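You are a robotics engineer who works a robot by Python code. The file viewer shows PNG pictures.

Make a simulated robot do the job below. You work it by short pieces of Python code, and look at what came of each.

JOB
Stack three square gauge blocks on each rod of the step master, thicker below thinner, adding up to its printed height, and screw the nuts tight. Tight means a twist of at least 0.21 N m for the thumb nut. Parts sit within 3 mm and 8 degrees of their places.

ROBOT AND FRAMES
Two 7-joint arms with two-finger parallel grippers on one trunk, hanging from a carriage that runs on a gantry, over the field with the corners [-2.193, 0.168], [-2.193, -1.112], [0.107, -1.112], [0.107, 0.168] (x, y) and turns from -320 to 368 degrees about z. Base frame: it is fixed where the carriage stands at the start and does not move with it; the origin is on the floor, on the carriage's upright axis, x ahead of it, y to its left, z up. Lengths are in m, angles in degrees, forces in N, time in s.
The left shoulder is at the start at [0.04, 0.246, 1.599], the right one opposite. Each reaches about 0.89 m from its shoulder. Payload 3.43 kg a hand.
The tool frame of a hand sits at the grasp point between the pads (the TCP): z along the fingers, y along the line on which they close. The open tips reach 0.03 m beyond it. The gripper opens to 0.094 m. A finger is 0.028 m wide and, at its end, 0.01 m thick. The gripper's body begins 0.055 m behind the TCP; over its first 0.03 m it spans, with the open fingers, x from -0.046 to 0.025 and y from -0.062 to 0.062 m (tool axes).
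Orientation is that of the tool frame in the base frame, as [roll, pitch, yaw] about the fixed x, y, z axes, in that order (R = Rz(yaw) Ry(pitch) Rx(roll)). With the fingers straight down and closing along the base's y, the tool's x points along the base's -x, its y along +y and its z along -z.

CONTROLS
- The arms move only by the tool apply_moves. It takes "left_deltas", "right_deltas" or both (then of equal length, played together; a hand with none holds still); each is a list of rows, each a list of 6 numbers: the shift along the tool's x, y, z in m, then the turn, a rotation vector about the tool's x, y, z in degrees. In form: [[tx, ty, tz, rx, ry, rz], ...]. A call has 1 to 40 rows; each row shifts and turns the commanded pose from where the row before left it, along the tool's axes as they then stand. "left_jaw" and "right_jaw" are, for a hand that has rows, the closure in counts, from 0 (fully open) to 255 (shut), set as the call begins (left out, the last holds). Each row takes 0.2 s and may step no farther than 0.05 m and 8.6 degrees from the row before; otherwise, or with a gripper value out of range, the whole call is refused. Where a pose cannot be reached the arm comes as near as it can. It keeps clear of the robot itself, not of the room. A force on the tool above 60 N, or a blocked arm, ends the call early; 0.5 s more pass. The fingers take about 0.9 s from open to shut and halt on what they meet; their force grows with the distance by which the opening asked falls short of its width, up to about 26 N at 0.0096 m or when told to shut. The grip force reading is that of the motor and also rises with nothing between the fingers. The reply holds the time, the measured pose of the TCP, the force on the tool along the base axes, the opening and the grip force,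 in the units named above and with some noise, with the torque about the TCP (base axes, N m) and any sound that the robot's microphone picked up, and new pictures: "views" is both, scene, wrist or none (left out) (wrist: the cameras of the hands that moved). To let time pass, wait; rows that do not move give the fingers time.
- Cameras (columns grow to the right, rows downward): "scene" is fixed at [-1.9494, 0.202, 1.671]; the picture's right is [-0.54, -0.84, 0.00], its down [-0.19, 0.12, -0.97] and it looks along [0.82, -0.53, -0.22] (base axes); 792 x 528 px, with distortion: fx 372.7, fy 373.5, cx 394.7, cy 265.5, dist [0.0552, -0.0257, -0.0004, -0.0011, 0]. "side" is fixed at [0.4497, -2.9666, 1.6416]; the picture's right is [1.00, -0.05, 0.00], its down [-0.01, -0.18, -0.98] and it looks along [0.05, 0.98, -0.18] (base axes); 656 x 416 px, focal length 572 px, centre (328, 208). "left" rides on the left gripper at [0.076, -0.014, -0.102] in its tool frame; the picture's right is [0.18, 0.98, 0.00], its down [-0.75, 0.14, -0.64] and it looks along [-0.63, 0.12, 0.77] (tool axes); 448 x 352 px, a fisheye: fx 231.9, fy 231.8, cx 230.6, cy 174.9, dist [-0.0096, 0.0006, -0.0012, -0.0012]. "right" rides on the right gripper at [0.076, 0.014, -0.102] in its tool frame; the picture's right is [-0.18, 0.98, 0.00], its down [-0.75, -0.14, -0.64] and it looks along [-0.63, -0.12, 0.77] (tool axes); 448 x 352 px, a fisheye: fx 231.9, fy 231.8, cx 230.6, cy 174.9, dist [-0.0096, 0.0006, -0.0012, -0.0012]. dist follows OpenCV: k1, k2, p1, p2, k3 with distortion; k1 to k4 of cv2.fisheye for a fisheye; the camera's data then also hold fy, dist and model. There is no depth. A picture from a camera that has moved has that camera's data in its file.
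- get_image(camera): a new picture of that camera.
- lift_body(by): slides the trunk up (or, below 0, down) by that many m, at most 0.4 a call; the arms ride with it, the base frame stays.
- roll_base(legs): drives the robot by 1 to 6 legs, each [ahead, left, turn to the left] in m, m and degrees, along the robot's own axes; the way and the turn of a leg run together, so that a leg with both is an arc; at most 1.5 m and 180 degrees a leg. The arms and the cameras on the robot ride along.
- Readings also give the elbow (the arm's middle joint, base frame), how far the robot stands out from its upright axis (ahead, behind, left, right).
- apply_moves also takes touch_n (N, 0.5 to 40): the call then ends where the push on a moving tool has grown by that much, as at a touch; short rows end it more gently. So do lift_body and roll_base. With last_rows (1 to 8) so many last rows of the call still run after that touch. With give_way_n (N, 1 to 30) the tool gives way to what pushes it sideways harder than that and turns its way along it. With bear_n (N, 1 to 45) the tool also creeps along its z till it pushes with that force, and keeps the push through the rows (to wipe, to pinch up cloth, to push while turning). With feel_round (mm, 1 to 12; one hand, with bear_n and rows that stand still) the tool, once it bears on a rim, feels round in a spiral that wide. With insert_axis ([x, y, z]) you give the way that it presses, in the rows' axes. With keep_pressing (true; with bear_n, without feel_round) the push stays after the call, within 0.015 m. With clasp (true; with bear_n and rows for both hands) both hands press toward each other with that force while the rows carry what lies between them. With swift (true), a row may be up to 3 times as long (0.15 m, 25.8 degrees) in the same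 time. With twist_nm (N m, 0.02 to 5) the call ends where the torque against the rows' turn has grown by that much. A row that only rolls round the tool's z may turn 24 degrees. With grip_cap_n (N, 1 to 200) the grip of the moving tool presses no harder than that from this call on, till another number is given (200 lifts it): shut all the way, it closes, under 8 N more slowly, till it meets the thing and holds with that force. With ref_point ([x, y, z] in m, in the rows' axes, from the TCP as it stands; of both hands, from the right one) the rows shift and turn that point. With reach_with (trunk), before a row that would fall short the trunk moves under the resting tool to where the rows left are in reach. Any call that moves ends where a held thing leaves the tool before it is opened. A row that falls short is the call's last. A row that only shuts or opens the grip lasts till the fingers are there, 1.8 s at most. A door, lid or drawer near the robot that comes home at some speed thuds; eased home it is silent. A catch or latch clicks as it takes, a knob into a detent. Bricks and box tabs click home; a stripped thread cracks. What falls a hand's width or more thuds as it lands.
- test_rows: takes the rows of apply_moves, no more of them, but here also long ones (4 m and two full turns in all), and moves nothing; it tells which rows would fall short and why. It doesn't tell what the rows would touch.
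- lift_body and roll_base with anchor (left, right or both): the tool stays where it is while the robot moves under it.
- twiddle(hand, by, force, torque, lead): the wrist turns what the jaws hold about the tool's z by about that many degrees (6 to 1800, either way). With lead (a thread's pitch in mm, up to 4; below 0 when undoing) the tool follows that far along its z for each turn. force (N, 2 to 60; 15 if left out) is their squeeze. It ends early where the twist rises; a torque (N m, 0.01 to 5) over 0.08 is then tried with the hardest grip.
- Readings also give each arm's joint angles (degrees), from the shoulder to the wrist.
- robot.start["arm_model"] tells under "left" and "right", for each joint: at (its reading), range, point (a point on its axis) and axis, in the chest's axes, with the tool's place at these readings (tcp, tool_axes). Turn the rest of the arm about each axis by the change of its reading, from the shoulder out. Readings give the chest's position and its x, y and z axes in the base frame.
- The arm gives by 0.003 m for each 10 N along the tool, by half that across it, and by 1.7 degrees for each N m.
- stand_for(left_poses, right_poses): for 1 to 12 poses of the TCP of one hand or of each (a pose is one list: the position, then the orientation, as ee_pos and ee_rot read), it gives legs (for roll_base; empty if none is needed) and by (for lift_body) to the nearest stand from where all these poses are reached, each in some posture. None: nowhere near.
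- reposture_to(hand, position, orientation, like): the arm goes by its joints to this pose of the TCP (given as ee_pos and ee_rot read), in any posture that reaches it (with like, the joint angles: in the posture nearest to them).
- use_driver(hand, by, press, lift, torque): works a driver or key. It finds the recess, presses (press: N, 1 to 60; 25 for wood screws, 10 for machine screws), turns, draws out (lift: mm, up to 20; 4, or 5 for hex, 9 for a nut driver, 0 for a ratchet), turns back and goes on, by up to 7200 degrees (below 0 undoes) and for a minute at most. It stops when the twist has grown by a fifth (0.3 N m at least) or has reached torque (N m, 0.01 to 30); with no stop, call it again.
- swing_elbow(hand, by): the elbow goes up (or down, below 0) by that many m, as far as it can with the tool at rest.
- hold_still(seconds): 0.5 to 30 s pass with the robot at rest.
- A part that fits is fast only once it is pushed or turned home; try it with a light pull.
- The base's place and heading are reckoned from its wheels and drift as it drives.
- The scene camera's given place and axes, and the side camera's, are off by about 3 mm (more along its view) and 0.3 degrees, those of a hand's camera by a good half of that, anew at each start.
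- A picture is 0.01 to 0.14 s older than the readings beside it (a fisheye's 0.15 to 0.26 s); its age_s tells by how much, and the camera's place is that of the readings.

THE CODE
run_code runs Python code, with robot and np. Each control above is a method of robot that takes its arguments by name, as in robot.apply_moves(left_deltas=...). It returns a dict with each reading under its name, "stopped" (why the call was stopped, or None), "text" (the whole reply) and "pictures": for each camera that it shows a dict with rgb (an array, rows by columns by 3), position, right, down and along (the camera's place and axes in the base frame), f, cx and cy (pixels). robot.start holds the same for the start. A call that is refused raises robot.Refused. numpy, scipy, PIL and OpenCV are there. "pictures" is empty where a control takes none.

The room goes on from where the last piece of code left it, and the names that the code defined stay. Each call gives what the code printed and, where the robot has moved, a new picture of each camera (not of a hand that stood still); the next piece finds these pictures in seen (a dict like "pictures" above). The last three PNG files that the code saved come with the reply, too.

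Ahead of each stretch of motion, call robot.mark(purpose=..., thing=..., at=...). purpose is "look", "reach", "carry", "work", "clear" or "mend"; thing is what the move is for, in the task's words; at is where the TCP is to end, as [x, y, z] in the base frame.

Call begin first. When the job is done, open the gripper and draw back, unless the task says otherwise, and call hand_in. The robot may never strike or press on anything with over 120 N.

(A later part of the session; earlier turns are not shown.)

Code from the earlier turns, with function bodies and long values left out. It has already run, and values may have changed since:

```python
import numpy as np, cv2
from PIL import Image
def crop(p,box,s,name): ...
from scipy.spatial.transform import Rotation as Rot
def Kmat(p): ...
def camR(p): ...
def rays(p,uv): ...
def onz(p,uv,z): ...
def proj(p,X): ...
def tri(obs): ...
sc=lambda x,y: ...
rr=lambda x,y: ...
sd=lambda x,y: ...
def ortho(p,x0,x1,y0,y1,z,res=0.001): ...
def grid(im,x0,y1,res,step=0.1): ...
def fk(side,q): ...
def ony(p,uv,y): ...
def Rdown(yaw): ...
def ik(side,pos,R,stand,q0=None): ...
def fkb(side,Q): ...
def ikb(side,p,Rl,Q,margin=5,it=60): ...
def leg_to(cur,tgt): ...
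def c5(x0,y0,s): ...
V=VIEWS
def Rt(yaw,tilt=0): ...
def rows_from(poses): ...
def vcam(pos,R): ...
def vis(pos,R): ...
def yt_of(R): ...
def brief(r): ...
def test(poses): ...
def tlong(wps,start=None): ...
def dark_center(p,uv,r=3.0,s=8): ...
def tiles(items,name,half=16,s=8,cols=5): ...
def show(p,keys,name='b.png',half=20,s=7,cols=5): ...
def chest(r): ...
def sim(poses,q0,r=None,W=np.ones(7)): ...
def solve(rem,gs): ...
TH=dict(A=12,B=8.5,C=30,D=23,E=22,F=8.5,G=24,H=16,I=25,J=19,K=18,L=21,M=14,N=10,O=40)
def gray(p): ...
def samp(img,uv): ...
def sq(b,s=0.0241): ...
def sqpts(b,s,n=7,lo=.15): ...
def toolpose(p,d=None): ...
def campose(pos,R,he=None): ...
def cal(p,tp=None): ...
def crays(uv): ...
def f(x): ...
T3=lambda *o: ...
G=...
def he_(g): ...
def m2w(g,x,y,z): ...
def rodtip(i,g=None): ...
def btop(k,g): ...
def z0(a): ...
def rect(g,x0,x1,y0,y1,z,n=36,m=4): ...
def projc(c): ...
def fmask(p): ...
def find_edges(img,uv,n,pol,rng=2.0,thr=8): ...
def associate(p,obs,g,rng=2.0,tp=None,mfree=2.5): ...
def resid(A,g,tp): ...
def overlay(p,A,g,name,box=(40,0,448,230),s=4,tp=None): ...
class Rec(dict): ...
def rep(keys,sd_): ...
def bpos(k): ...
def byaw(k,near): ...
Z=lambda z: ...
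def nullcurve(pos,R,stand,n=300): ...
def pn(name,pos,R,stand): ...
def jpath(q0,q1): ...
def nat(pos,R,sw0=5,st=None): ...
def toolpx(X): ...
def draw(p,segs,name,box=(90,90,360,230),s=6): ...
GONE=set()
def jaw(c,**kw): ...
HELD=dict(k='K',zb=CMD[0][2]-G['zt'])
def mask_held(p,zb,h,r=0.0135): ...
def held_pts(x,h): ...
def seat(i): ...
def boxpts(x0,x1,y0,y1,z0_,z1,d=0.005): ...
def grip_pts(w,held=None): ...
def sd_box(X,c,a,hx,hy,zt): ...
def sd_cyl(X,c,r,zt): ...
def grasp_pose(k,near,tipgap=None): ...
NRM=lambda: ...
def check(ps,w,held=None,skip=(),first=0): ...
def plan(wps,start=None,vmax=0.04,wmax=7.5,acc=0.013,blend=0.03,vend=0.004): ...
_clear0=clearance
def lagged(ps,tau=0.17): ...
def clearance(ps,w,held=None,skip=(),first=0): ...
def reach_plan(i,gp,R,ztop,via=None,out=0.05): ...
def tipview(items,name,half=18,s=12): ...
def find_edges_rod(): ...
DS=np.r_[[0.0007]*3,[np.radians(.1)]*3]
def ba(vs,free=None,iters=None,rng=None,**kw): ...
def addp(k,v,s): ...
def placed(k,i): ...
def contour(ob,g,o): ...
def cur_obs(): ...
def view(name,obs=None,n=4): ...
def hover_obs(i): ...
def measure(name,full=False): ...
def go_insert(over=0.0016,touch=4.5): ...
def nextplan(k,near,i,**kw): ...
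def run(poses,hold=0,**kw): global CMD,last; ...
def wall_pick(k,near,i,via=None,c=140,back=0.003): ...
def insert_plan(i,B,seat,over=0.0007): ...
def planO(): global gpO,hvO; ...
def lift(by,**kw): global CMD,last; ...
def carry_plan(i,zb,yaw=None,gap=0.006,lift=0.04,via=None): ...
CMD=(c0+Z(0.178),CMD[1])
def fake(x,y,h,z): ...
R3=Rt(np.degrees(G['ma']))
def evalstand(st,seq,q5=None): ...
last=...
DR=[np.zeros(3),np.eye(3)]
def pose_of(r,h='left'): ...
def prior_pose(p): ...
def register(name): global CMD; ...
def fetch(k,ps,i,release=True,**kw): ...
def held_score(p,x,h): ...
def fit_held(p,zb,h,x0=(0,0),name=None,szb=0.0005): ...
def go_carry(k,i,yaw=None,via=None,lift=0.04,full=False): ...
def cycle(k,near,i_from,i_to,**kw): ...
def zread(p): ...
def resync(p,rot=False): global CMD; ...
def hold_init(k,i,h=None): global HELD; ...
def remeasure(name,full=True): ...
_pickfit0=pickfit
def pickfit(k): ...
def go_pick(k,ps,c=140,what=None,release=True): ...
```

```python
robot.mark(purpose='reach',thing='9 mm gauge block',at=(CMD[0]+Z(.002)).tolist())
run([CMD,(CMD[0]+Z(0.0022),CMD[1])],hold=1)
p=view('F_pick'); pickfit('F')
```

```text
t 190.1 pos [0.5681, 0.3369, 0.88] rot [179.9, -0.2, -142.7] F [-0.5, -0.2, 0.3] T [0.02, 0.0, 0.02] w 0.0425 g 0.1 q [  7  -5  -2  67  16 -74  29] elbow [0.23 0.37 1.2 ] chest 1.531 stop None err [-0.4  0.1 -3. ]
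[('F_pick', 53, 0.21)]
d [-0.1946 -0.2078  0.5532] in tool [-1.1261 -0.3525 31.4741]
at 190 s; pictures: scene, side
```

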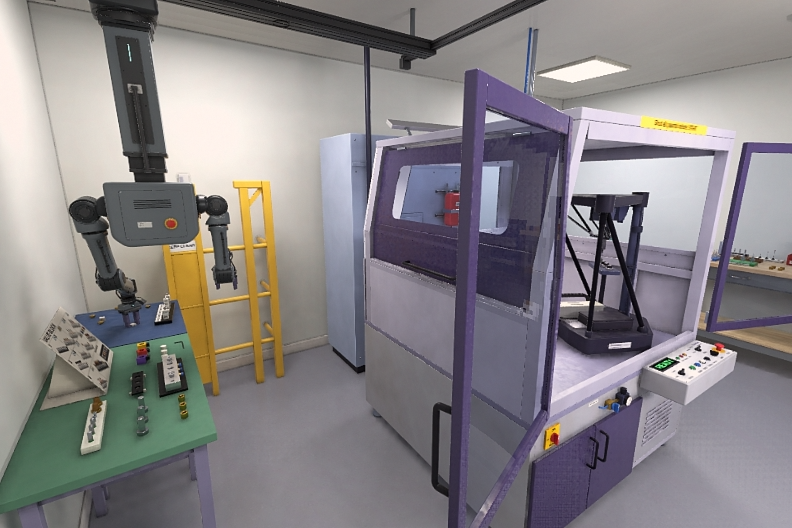

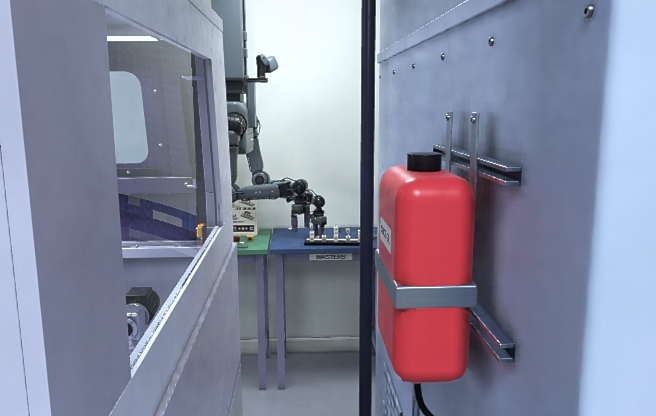

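```python
b=hold_init('F',2); robot.mark(purpose='reach',thing='9 mm gauge block',at=(CMD[0]+Z(.0012)).tolist())
run([CMD,(CMD[0]+Z(0.0012),CMD[1])],hold=3,left_jaw=255); GONE.add('F')
z=pose_of(last)[0][2]; HELD['zb']=0.5*(z+0.0003+CMD[0][2])-G['zt']; print(HELD)
if last['left_finger_force']>20 and last['left_grip_width']>0.02:
    ps=carry_plan(2,HELD['zb'],lift=0.05,gap=0.007)
    if check(ps,0.024,(HELD['zb'],.009)):
        robot.mark(purpose='carry',thing='9 mm gauge block to the 39 mm rod',at=np.r_[rodtip(2)[:2],seat(2)+HELD['zb']].tolist()); run(ps,hold=1); p=measure('F_hov')
```

```text
t 191.0 pos [0.5673, 0.3367, 0.8821] rot [180.0, -0.1, -142.7] F [-0.4, 0.8, 0.8] T [0.03, 0.01, 0.03] w 0.0237 g 25.7 q [  7  -5  -2  68  16 -74  29] elbow [0.23 0.37 1.2 ] chest 1.531 stop None err [-0.3  0.3  0.6]
{'k': 'F', 'zb': np.float64(0.03289414465395879), 'x': np.float64(-0.0011251657344229394), 'h': 0.009, 'i': 2}
14 every row is in reach | clear {'r2': 7.0} | qmin [  4  -7 -23  69   4 -89  14] qmax [ 15  -2  -2  80  18 -76  29]
t 194.0 pos [0.5892, 0.1719, 0.9672] rot [179.9, 0.0, 174.2] F [-0.7, 0.0, -0.1] T [0.04, 0.0, -0.01] w 0.0237 g 25.8 q [ 15  -7 -23  69   6 -86  17] elbow [0.27 0.34 1.21] chest 1.531 stop None err [-0.   1.5  1.3]
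[('F_hov', 127, 0.23)]
held [ 0.3   0.15 33.3 ] [0.05 0.04] n 46 res [0.17, -0.19, 0.05, -0.07, -0.31, -0.38]
d [ 0.9186 -0.4152  1.3124] sd [0.1096 0.101  0.3746] tip-bottom [ 1.4722 -0.5222 -7.9506] tilt [0.0438 0.1215] yaw -5.66328240980647
at 194 s; pictures: scene, left, side, b.png, a.png
```

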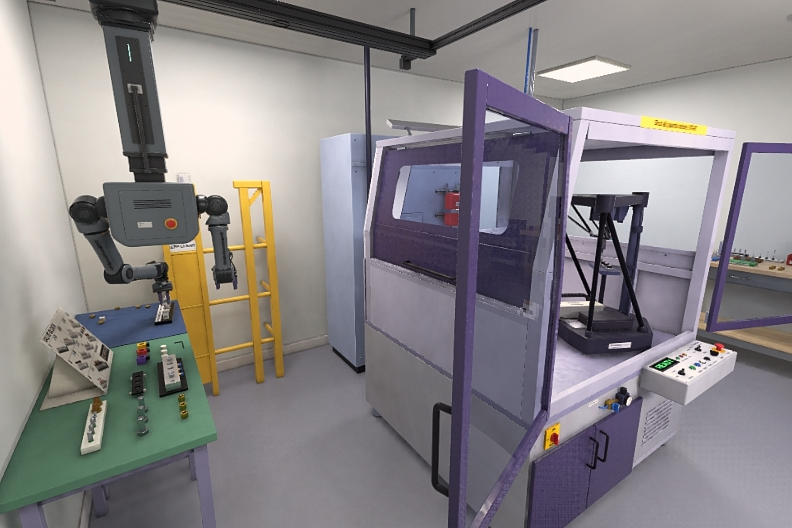

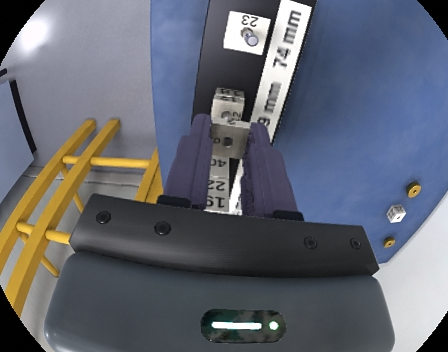

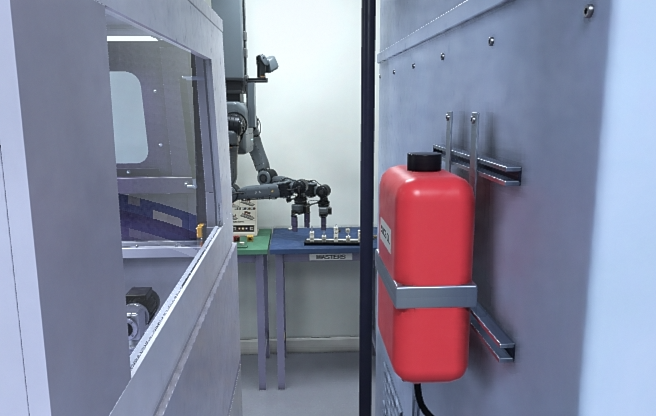

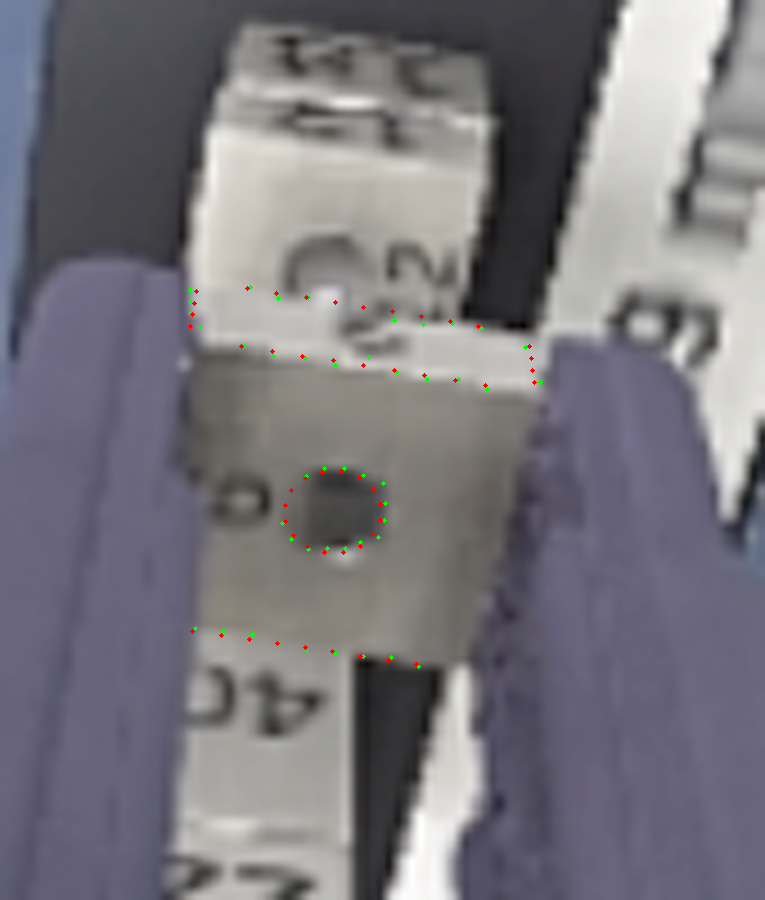

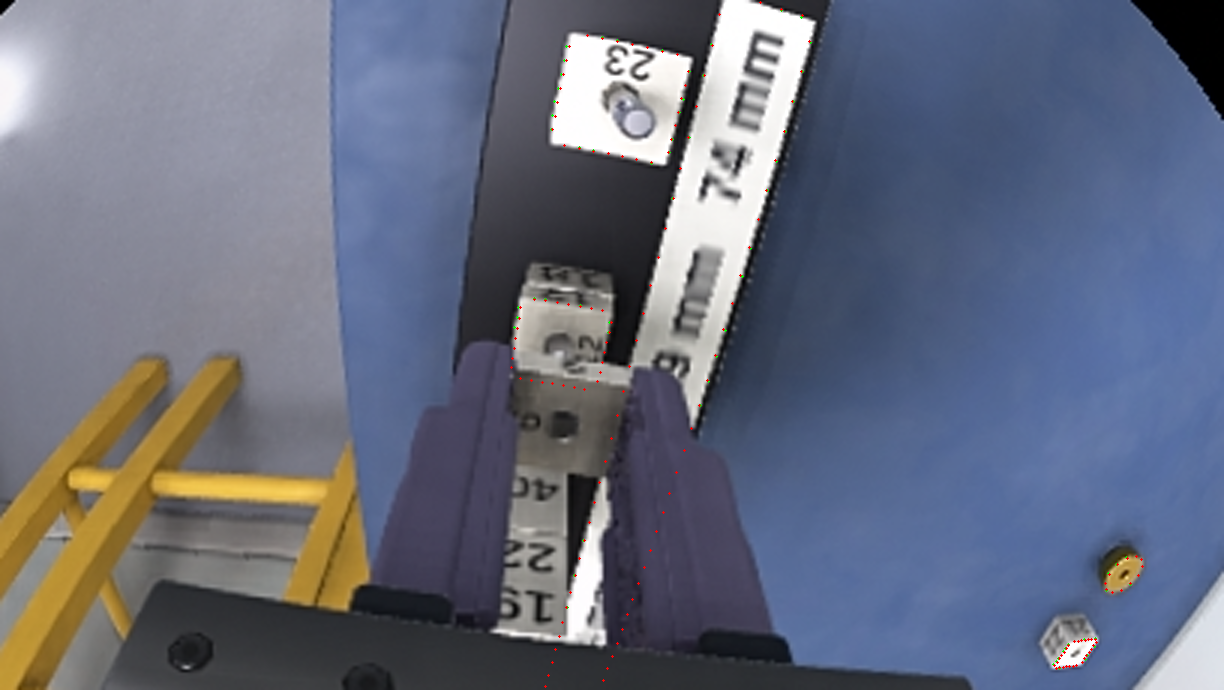

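```python
if go_insert(over=0.001,touch=4.5):
    gp,R=grasp_pose('B',48,0.0022); gp=gp+R[:,0]*0.0075; pre=gp+R[:,0]*0.02+Z(0.010)
    ps=reach_plan(2,pre,R,btop('B',G)); ps2=[ps[-1]]+[(pre+(gp-pre)*t,R) for t in(.2,.4,.6,.8,.93,1)]
    ok=check(ps+ps2[1:],0.042); print(clearance(ps,0.042),gp,yt_of(R)); print([np.round(e,2).tolist() for q,e in sim(ps,last['left_joint angles'])[::4]])
```

```text
clear {'s2': 2.3} tip to palm 62
t 197.1 pos [0.5909, 0.1707, 0.9346] rot [179.9, 0.0, 174.2] F [0.4, -0.5, 0.1] T [-0.02, 0.02, -0.01] w 0.0237 g 26.5 q [ 16  -8 -22  62   6 -80  17] elbow [0.28 0.33 1.22] chest 1.531 stop stopped in row 12 (left hand): the force on the tool changed by as mu err [-0.2  0.2  1.2]
bottom above seat mm 0.17 xy off [ 0.8015 -0.4025]
25 every row is in reach | clear {'wall': 3.0, 's2': 8.5, 'B': 9.0, 'r2': 13.1} | qmin [-19 -14 -23  64   5 -89   6] qmax [ 16   1  41 103  10 -75  17]
{'s2': 8.5, 'B': 10.0, 'r2': 13.1} [0.3878 0.564  0.8812] 47.66598526660408
[[0.28, 0.33, 1.22], [0.24, 0.37, 1.2], [0.14, 0.4, 1.19], [0.08, 0.36, 1.2], [0.1, 0.34, 1.2]]
at 197 s; pictures: scene, left, side, b.png
```

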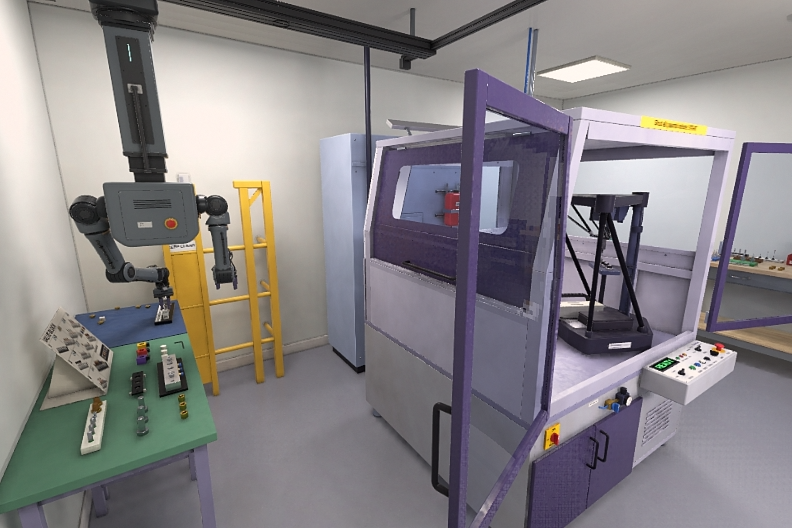

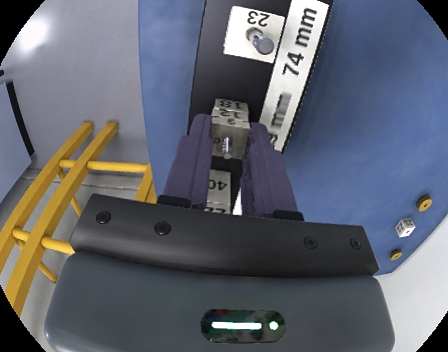

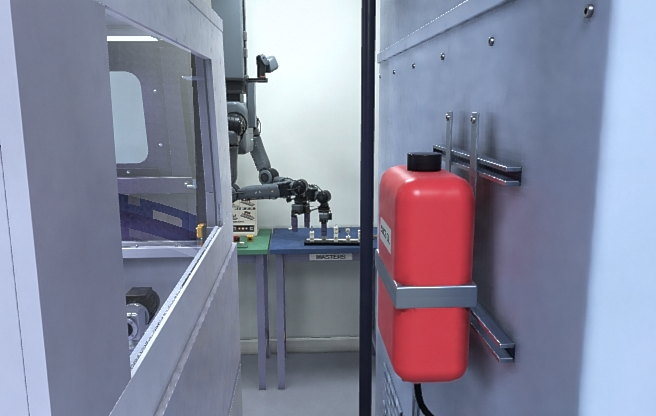

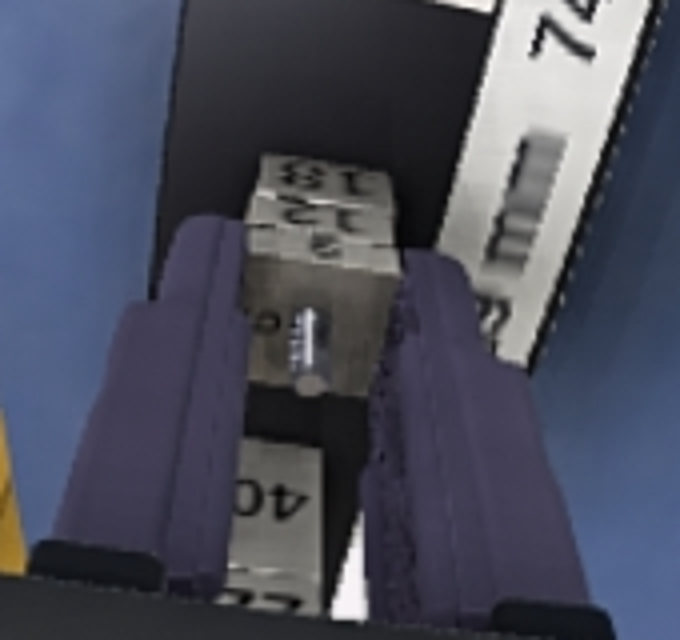

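```python
p0,R0=CMD; up=p0.copy(); up[2]=rodtip(2)[2]+0.048
ps=plan([(up,R0),(up+NRM()*0.06+[-.012,0,0],R0),(pre+R[:,0]*0.05+Z(0.012),R),(pre,R)],blend=0.024)
if check(ps,0.042):
    robot.mark(purpose='clear',thing='gauge block on its rod',at=CMD[0].tolist()); jaw(140)
    robot.mark(purpose='reach',thing='8 mm gauge block',at=gp.tolist()); run(ps,hold=1)
    p=view('B_pre'); p['ds']=DS*2; ba(['B_pre'],free=[]); print(p['d'][:3]*1000,toolpose(p)[0],pre); overlay(p,p['A'],G,'a.png',s=3)
```

```text
20 every row is in reach | clear {'s2': 8.5, 'B': 10.0, 'r2': 13.2} | qmin [-24 -17 -23  64   2 -89  10] qmax [ 16   1  39 104  11 -75  17]
t 197.9 pos [0.5904, 0.1711, 0.9345] rot [179.9, 0.0, 174.2] F [-0.3, 0.0, -0.8] T [0.01, 0.01, 0.01] w 0.0425 g 0.0 q [ 16  -8 -22  62   6 -80  17] elbow [0.28 0.33 1.22] chest 1.531 stop None err [-1.5  1.  -0.5]
t 202.7 pos [0.3742, 0.5494, 0.8905] rot [-180.0, 0.0, -132.4] F [-0.6, 0.1, 0.4] T [0.02, -0.02, 0.03] w 0.0425 g 0.0 q [-19  -7  36  94 -22 -74  37] elbow [0.08 0.39 1.2 ] chest 1.531 stop None err [-1.   0.  -0.7]
[('B_pre', 84, 0.21)]
[ 0.2855 -0.0827  0.5913] [0.3735 0.5493 0.891 ] [0.3744 0.5493 0.8912]
at 203 s; pictures: scene, left, side, a.png
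```

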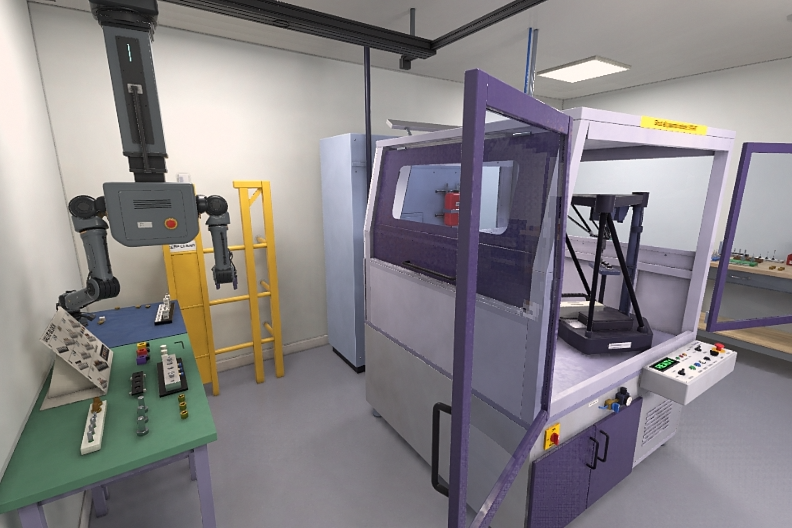

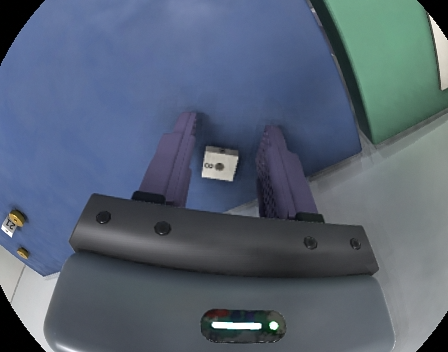

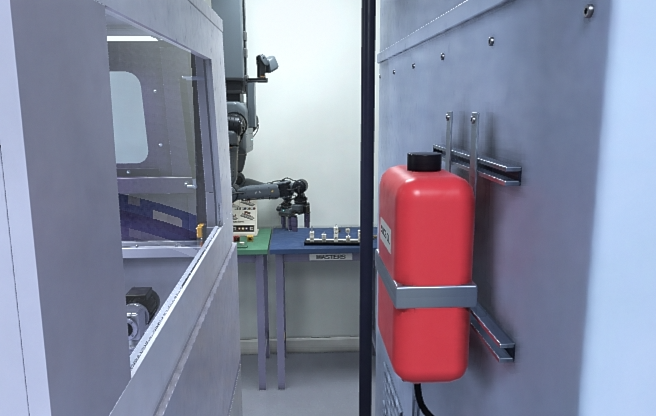

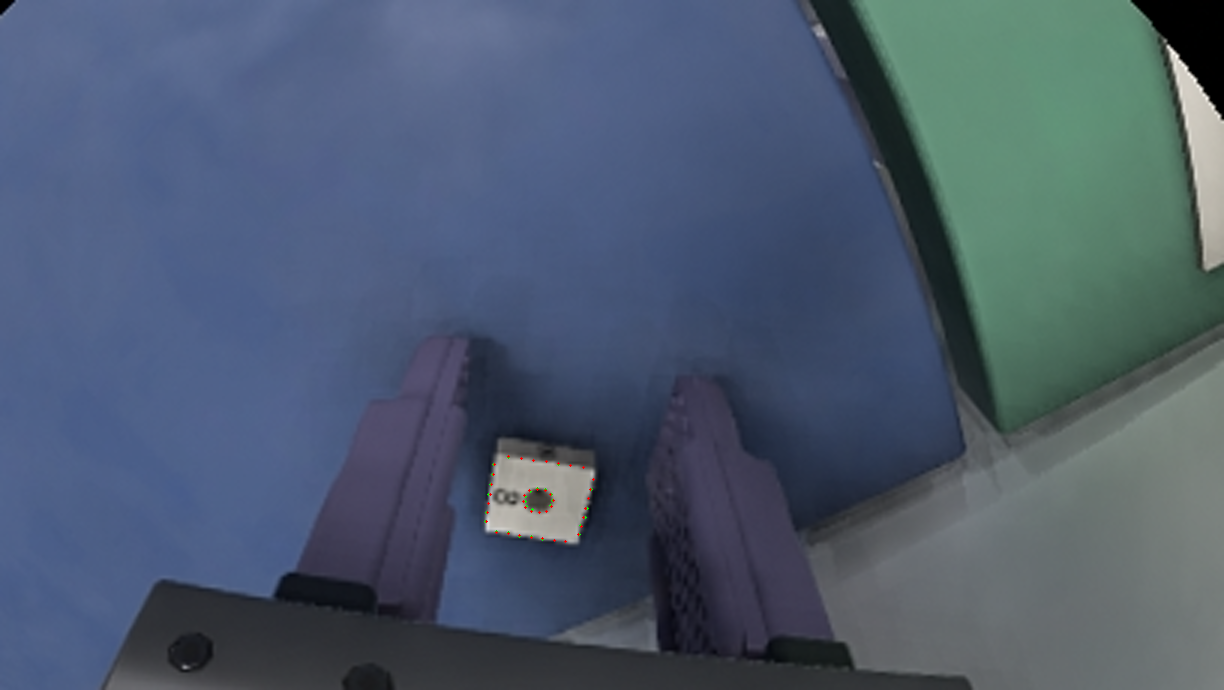

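```python
resync(p); gp[2]=0.8818; p0=CMD[0]
run([CMD]+[(p0+(gp-p0)*t,R) for t in(.2,.4,.6,.8,.93,1)],touch_n=3.5)
p=view('B_pick'); pickfit('B'); overlay(p,p['A'],G,'a.png',s=3)
```

```text
t 204.2 pos [0.3883, 0.5642, 0.8812] rot [-180.0, 0.1, -132.4] F [-0.2, 0.4, 0.6] T [0.0, -0.03, 0.01] w 0.0425 g 0.1 q [-16  -5  37  90 -22 -74  36] elbow [0.09 0.4  1.2 ] chest 1.531 stop None err [-0.3  0.1 -0.6]
[('B_pick', 39, 0.2)]
d [0.1759 0.1154 0.2609] in tool [-7.235  -0.2742 32.5402]
at 204 s; pictures: scene, left, side, a.png
```

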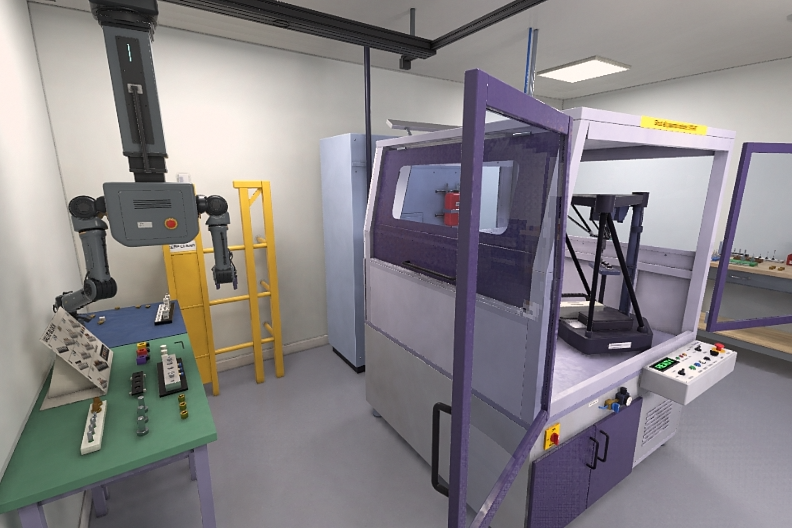

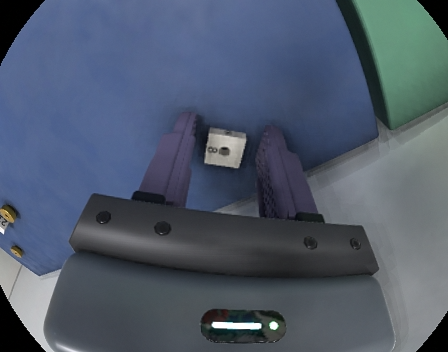

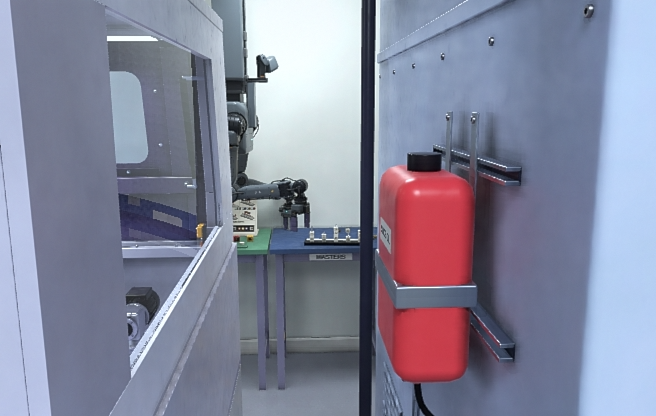

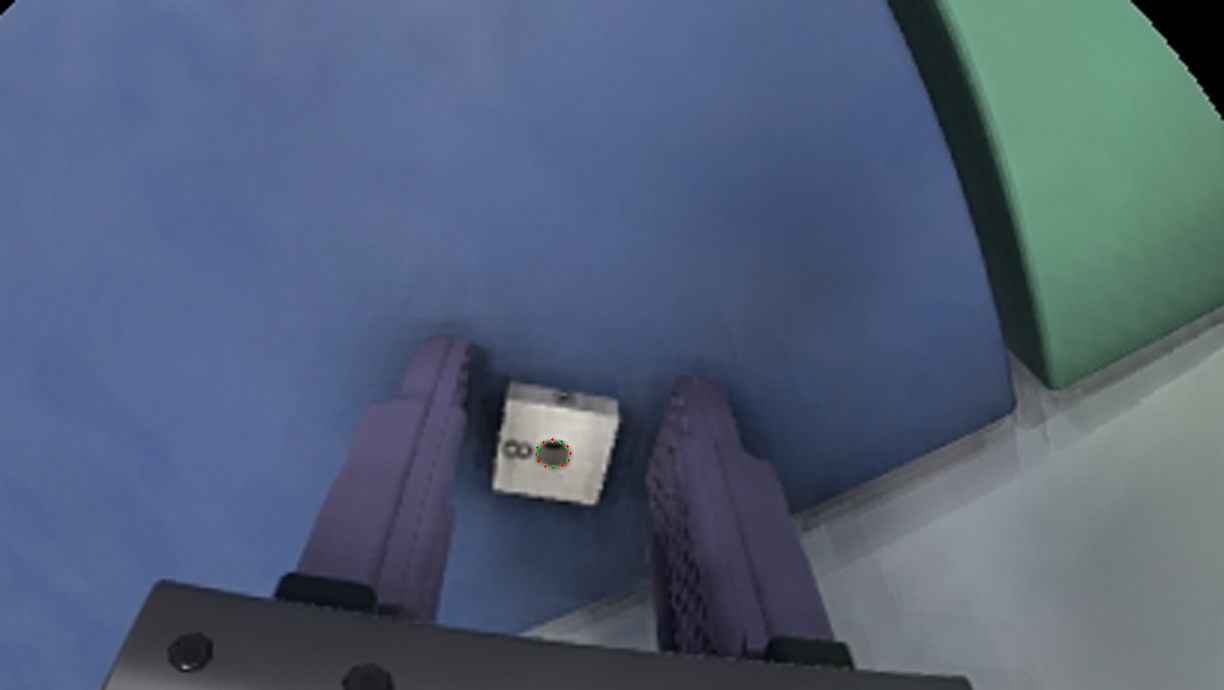

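```python
for st in[(0.104,0.163,-45,1.50),(0.104,0.163,-50,1.50),(0.104,0.163,-55,1.50),(0.104,0.163,-50,1.44)]:
    r=fake(*st); s=''; S=np.array(st[:2])+Rot.from_euler('z',st[2],degrees=True).apply([.04,.2462,0])[:2]
    for nm,X in [('r%d'%i,rodtip(i)+Z(.055)) for i in(1,2,3,5)]+[('L',bpos('L')+Z(.885)),('n1',bpos('n1')+Z(.883))]:
        sw,Q,E=nullcurve(X,R3,st,120); q=Q[np.argmin(np.abs(Q[:,4]-10)+np.abs(sw))]; s+=' %s(%d,%d,%d,%d)'%(nm,q[0],q[1],q[3],q[5])
    print(st,s,{k:round(1.073+np.sqrt(.692**2-((bpos(k)[:2]-S)**2).sum()),3) for k in('n2','n3','n4','n5')})
```

```text
(0.104, 0.163, -45, 1.5)  r1(-23,-1,123,-99) r2(-12,-2,109,-96) r3(-2,1,104,-103) r5(18,9,73,-95) L(7,16,59,-76) n1(5,6,71,-79) {'n2': np.float64(1.441), 'n3': np.float64(1.31), 'n4': np.float64(1.466), 'n5': np.float64(1.424)}
(0.104, 0.163, -50, 1.5)  r1(-26,-5,125,-98) r2(-15,-5,111,-95) r3(-4,0,107,-103) r5(14,10,78,-96) L(5,15,60,-77) n1(1,7,72,-79) {'n2': np.float64(1.447), 'n3': np.float64(1.332), 'n4': np.float64(1.484), 'n5': np.float64(1.443)}
(0.104, 0.163, -55, 1.5)  r1(-28,-11,127,-97) r2(-16,-9,114,-95) r3(-6,-3,110,-103) r5(11,10,81,-97) L(5,16,60,-76) n1(3,7,71,-79) {'n2': np.float64(1.448), 'n3': np.float64(1.346), 'n4': np.float64(1.498), 'n5': np.float64(1.457)}
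(0.104, 0.163, -50, 1.44)  r1(-25,-3,134,-108) r2(-15,-2,120,-105) r3(-3,2,115,-113) r5(15,11,86,-105) L(5,13,73,-87) n1(1,5,84,-89) {'n2': np.float64(1.447), 'n3': np.float64(1.332), 'n4': np.float64(1.484), 'n5': np.float64(1.443)}
at 204 s; pictures: none, as the robot has not moved
```

```python
b=hold_init('B',4); p0,R0=CMD
ps=plan([(p0+Z(0.025)+R0[:,0]*0.006,R0),(np.array([0.41,0.545,0.972]),R0)],blend=0.015)
def turn_path(cur,tgt,pose,n=12):
    out=[]
    for t in np.linspace(0,1,n):
        Rz=Rot.from_euler('z',(tgt[2]-cur[2])*t,degrees=True).as_matrix(); c0=np.r_[cur[:2],0]; c1=np.r_[cur[:2]+(np.array(tgt[:2])-cur[:2])*t,0]; out.append((Rz@(pose[0]-c0)+c1,Rz@pose[1]))
    return out
cur=np.array(last['robot x, y, heading']); tgt=[0.103,0.163,-49]
tp_=turn_path(cur,tgt,ps[-1]); print(tp_[-1][0],_clear0(tp_,0.024,(b[2],.008),skip=('B',)))
if check(ps,0.024,(b[2],.008),skip=('B',)):
    robot.mark(purpose='reach',thing='8 mm gauge block',at=CMD[0].tolist()); jaw(255); GONE.add('B')
    robot.mark(purpose='carry',thing='8 mm gauge block to the 34 mm rod',at=np.r_[rodtip(4)[:2],seat(4)+b[2]].tolist()); run(ps)
```

```text
[0.5933 0.2241 0.972 ] {}
7 every row is in reach | clear {'wall': 2.8} | qmin [-16 -11  38  92 -25 -89  36] qmax [-13  -5  40 107 -22 -75  36]
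t 205.2 pos [0.3882, 0.5641, 0.8812] rot [-180.0, 0.1, -132.4] F [0.1, 0.3, 0.0] T [0.01, 0.0, -0.04] w 0.0235 g 25.9 q [-16  -5  37  90 -22 -74  36] elbow [0.09 0.4  1.2 ] chest 1.531 stop None err [-0.4 -0.4 -0.4]
t 206.9 pos [0.4097, 0.5452, 0.9725] rot [-180.0, 0.0, -132.4] F [0.3, 0.7, 0.1] T [-0.01, 0.01, 0.01] w 0.0235 g 26.1 q [-14 -11  40 107 -24 -89  36] elbow [0.11 0.36 1.2 ] chest 1.531 stop None err [-1.1  0.1  0.5]
at 207 s; pictures: scene, left, side
```

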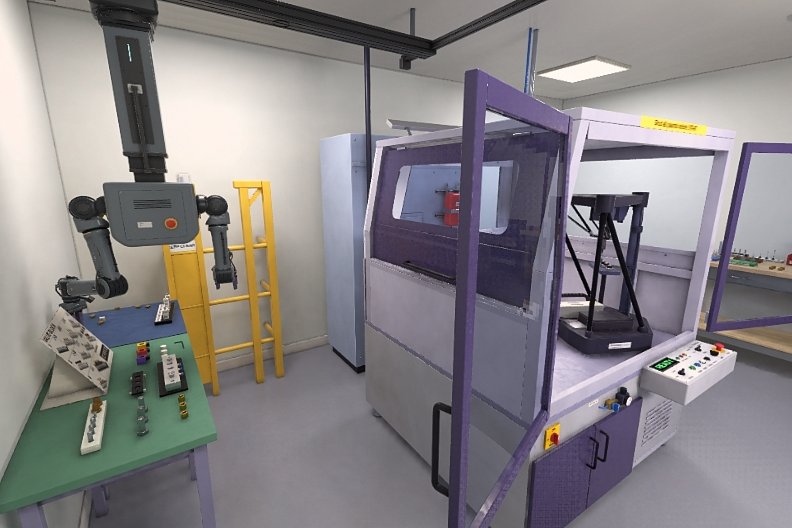

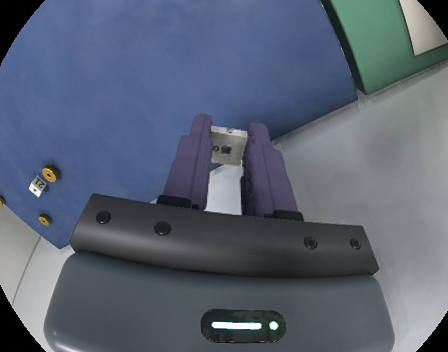

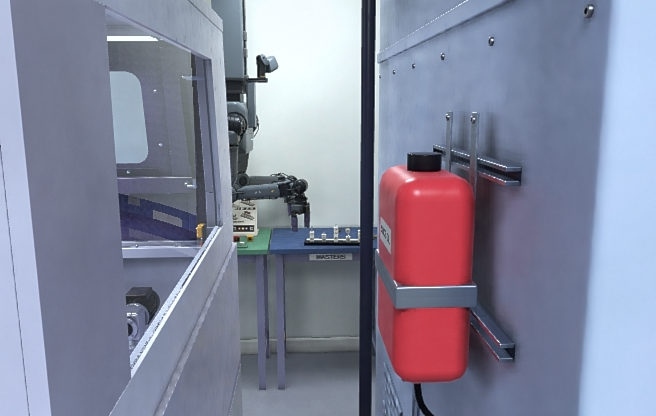

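```python
cur=np.array(last['robot x, y, heading']); lg=leg_to(cur,tgt); print(lg)
r=robot.roll_base(legs=[lg]); last=r; print(r['text'])
def register(name,held=False):
    p=view(name); p['ds']=np.array([.005,.005,.0007,np.radians(.1),np.radians(.1),np.radians(.6)])
    if held: mask_held(p,HELD['zb'],HELD['h'],0.02)
    for rng in(5,4,3): s=ba([name],free=[],rng=rng,verbose=rng==3)
    d=p['d'].copy(); print('drift mm',d[:3]*1000,'deg',np.degrees(d[3:])); Rz=Rot.from_rotvec([0,0,d[5]]).as_matrix(); c0=p['pr'][0]; t=c0+[d[0],d[1],0]-Rz@c0
    DR[0]=Rz@DR[0]+t; DR[1]=Rz@DR[1]; resync(p,rot=True); overlay(p,p['A'],G,'a.png',s=3); print(CMD[0],yt_of(CMD[1]),np.degrees(CMD[1][:2,2])); return p
p=register('post_turn2',True)
```

```text
[-0.0008472733576149082, 0.004397924884743399, -44.3]
t: 209.3
left_ee_pos: [0.5926, 0.2242, 0.972]
left_ee_rot: [-180.0, 0.0, -176.8]
left_wrist_force: [0.1, -0.2, -0.5]
left_torque: [-0.01, -0.01, -0.02]
left_grip_width: 0.0235
left_finger_force: 25.8
left_joint angles: [-13.5, -11.1, 39.9, 106.6, -24.1, -89.1, 35.6]
left_elbow: [0.2471, 0.306, 1.1972]
right_ee_pos: [0.143, -0.3051, 1.0416]
right_ee_rot: [179.7, 0.1, 99.5]
right_wrist_force: [0.7, 0.4, 0.1]
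right_torque: [-0.03, 0.05, -0.03]
right_grip_width: 0.0937
right_finger_force: 0.1
right_joint angles: [-8.1, -0.1, 3.9, 109.5, 3.1, -101.2, 24.2]
right_elbow: [-0.0691, -0.0134, 1.1918]
trunk travel left (down, up): [-0.684, 0.097]
robot x, y, heading: [0.0991, 0.1694, -49.4]
stands out: [0.43, 0.094, 0.459, 0.337]
chest position: [0.1041, 0.1653, 1.5316]
chest axes: [[0.6502, -0.7598, -0.0001], [0.7598, 0.6502, 0.0002], [-0.0001, -0.0002, 1.0]]
[('post_turn2', 92, 0.25)]
drift mm [ 0.7111 -1.6663 -0.3167] deg [-0.0438  0.0033 -0.1868]
[0.593  0.2231 0.9725] 3.15471887885991 [-0.0077 -0.0173]
at 209 s; pictures: scene, right, left, side, a.png
```

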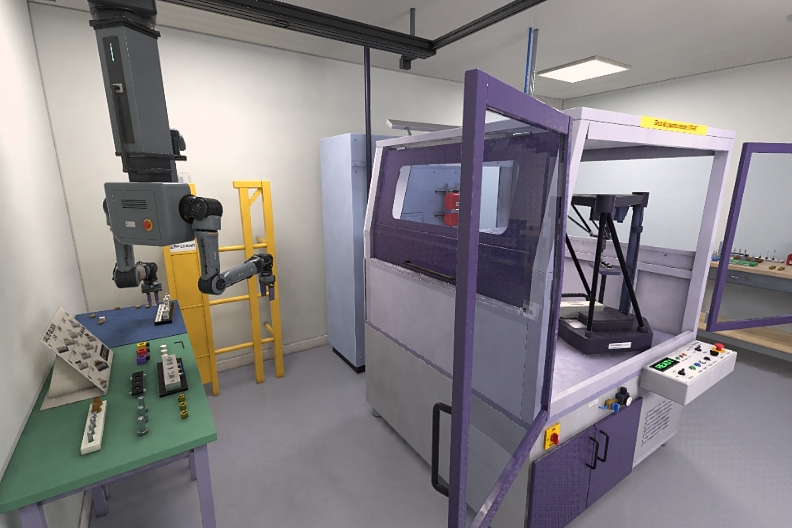

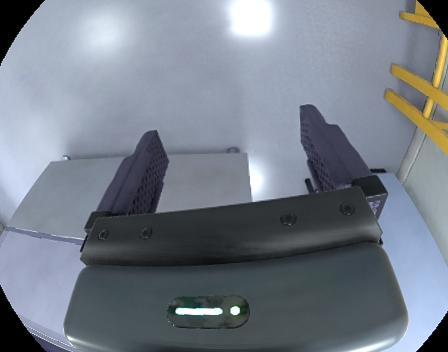

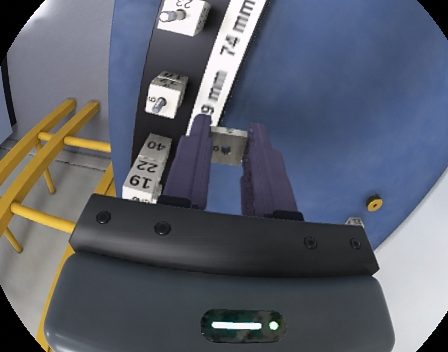

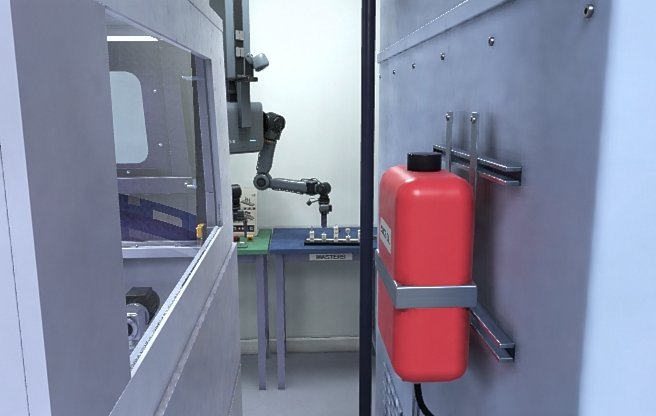

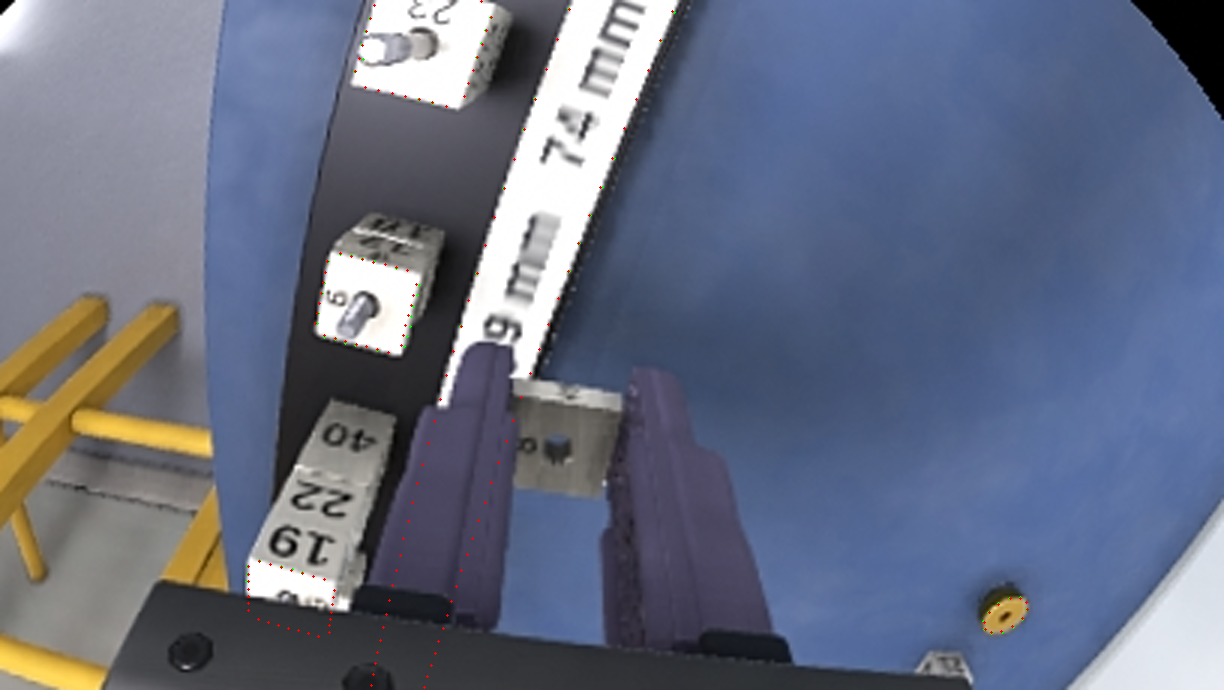

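```python
R3=Rt(np.degrees(G['ma'])); hv=rodtip(4)+Z(0.007+HELD['zb'])-R3@[HELD['x'],0.0005,0]
ps=plan([(hv+NRM()*0.062+Z(0.013),R3),(hv+Z(0.013),R3),(hv,R3)],blend=0.03)
def mask_held(p,zb,h,r=0.0135):
    p.pop('free',None); fr=fmask(p); m=(fr<=0).astype(np.uint8); x0=HELD['x']
    B=np.array([[x0+x,y,z] for x in(-r,r) for y in(-r,r) for z in(zb+.0005,zb-h-.0005)])
    cv2.fillConvexPoly(m,cv2.convexHull(toolpx(B).round().astype(np.int32)),1)
    p['free']=cv2.distanceTransform(np.pad(1-m,1),cv2.DIST_L2,3)[1:-1,1:-1]
if check(ps,0.024,(HELD['zb'],.008)):
    robot.mark(purpose='carry',thing='8 mm gauge block to the 34 mm rod',at=(hv-Z(.031)).tolist()); run(ps,hold=1); p=measure('B_hov',True)
```

```text
11 every row is in reach | clear {'r4': 7.0} | qmin [-12 -10  33  81 -26 -90  28] qmax [  5   5  43 105 -23 -87  35]
t 211.6 pos [0.7186, 0.1598, 0.9583] rot [179.9, -0.1, 174.2] F [0.0, 1.3, -0.1] T [0.01, 0.02, 0.01] w 0.0235 g 26.4 q [  5   4  34  81 -22 -87  31] elbow [0.39 0.29 1.2 ] chest 1.532 stop None err [ 0.2  0.5 -2.3]
[('B_hov', 53, 0.29)]
held [-6.07  0.85 32.27] [-0.11  0.06] n 45 res [-0.05, 0.16, 0.12, 0.11, 0.26, -0.06]
d [-0.3682 -0.2702  4.5564] sd [0.2476 0.2885 0.4724] tip-bottom [ 1.3821 -0.8132 -5.625 ] tilt [-0.1471  0.2139] yaw -5.631387433081244
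at 212 s; pictures: scene, left, side, b.png, a.png
```

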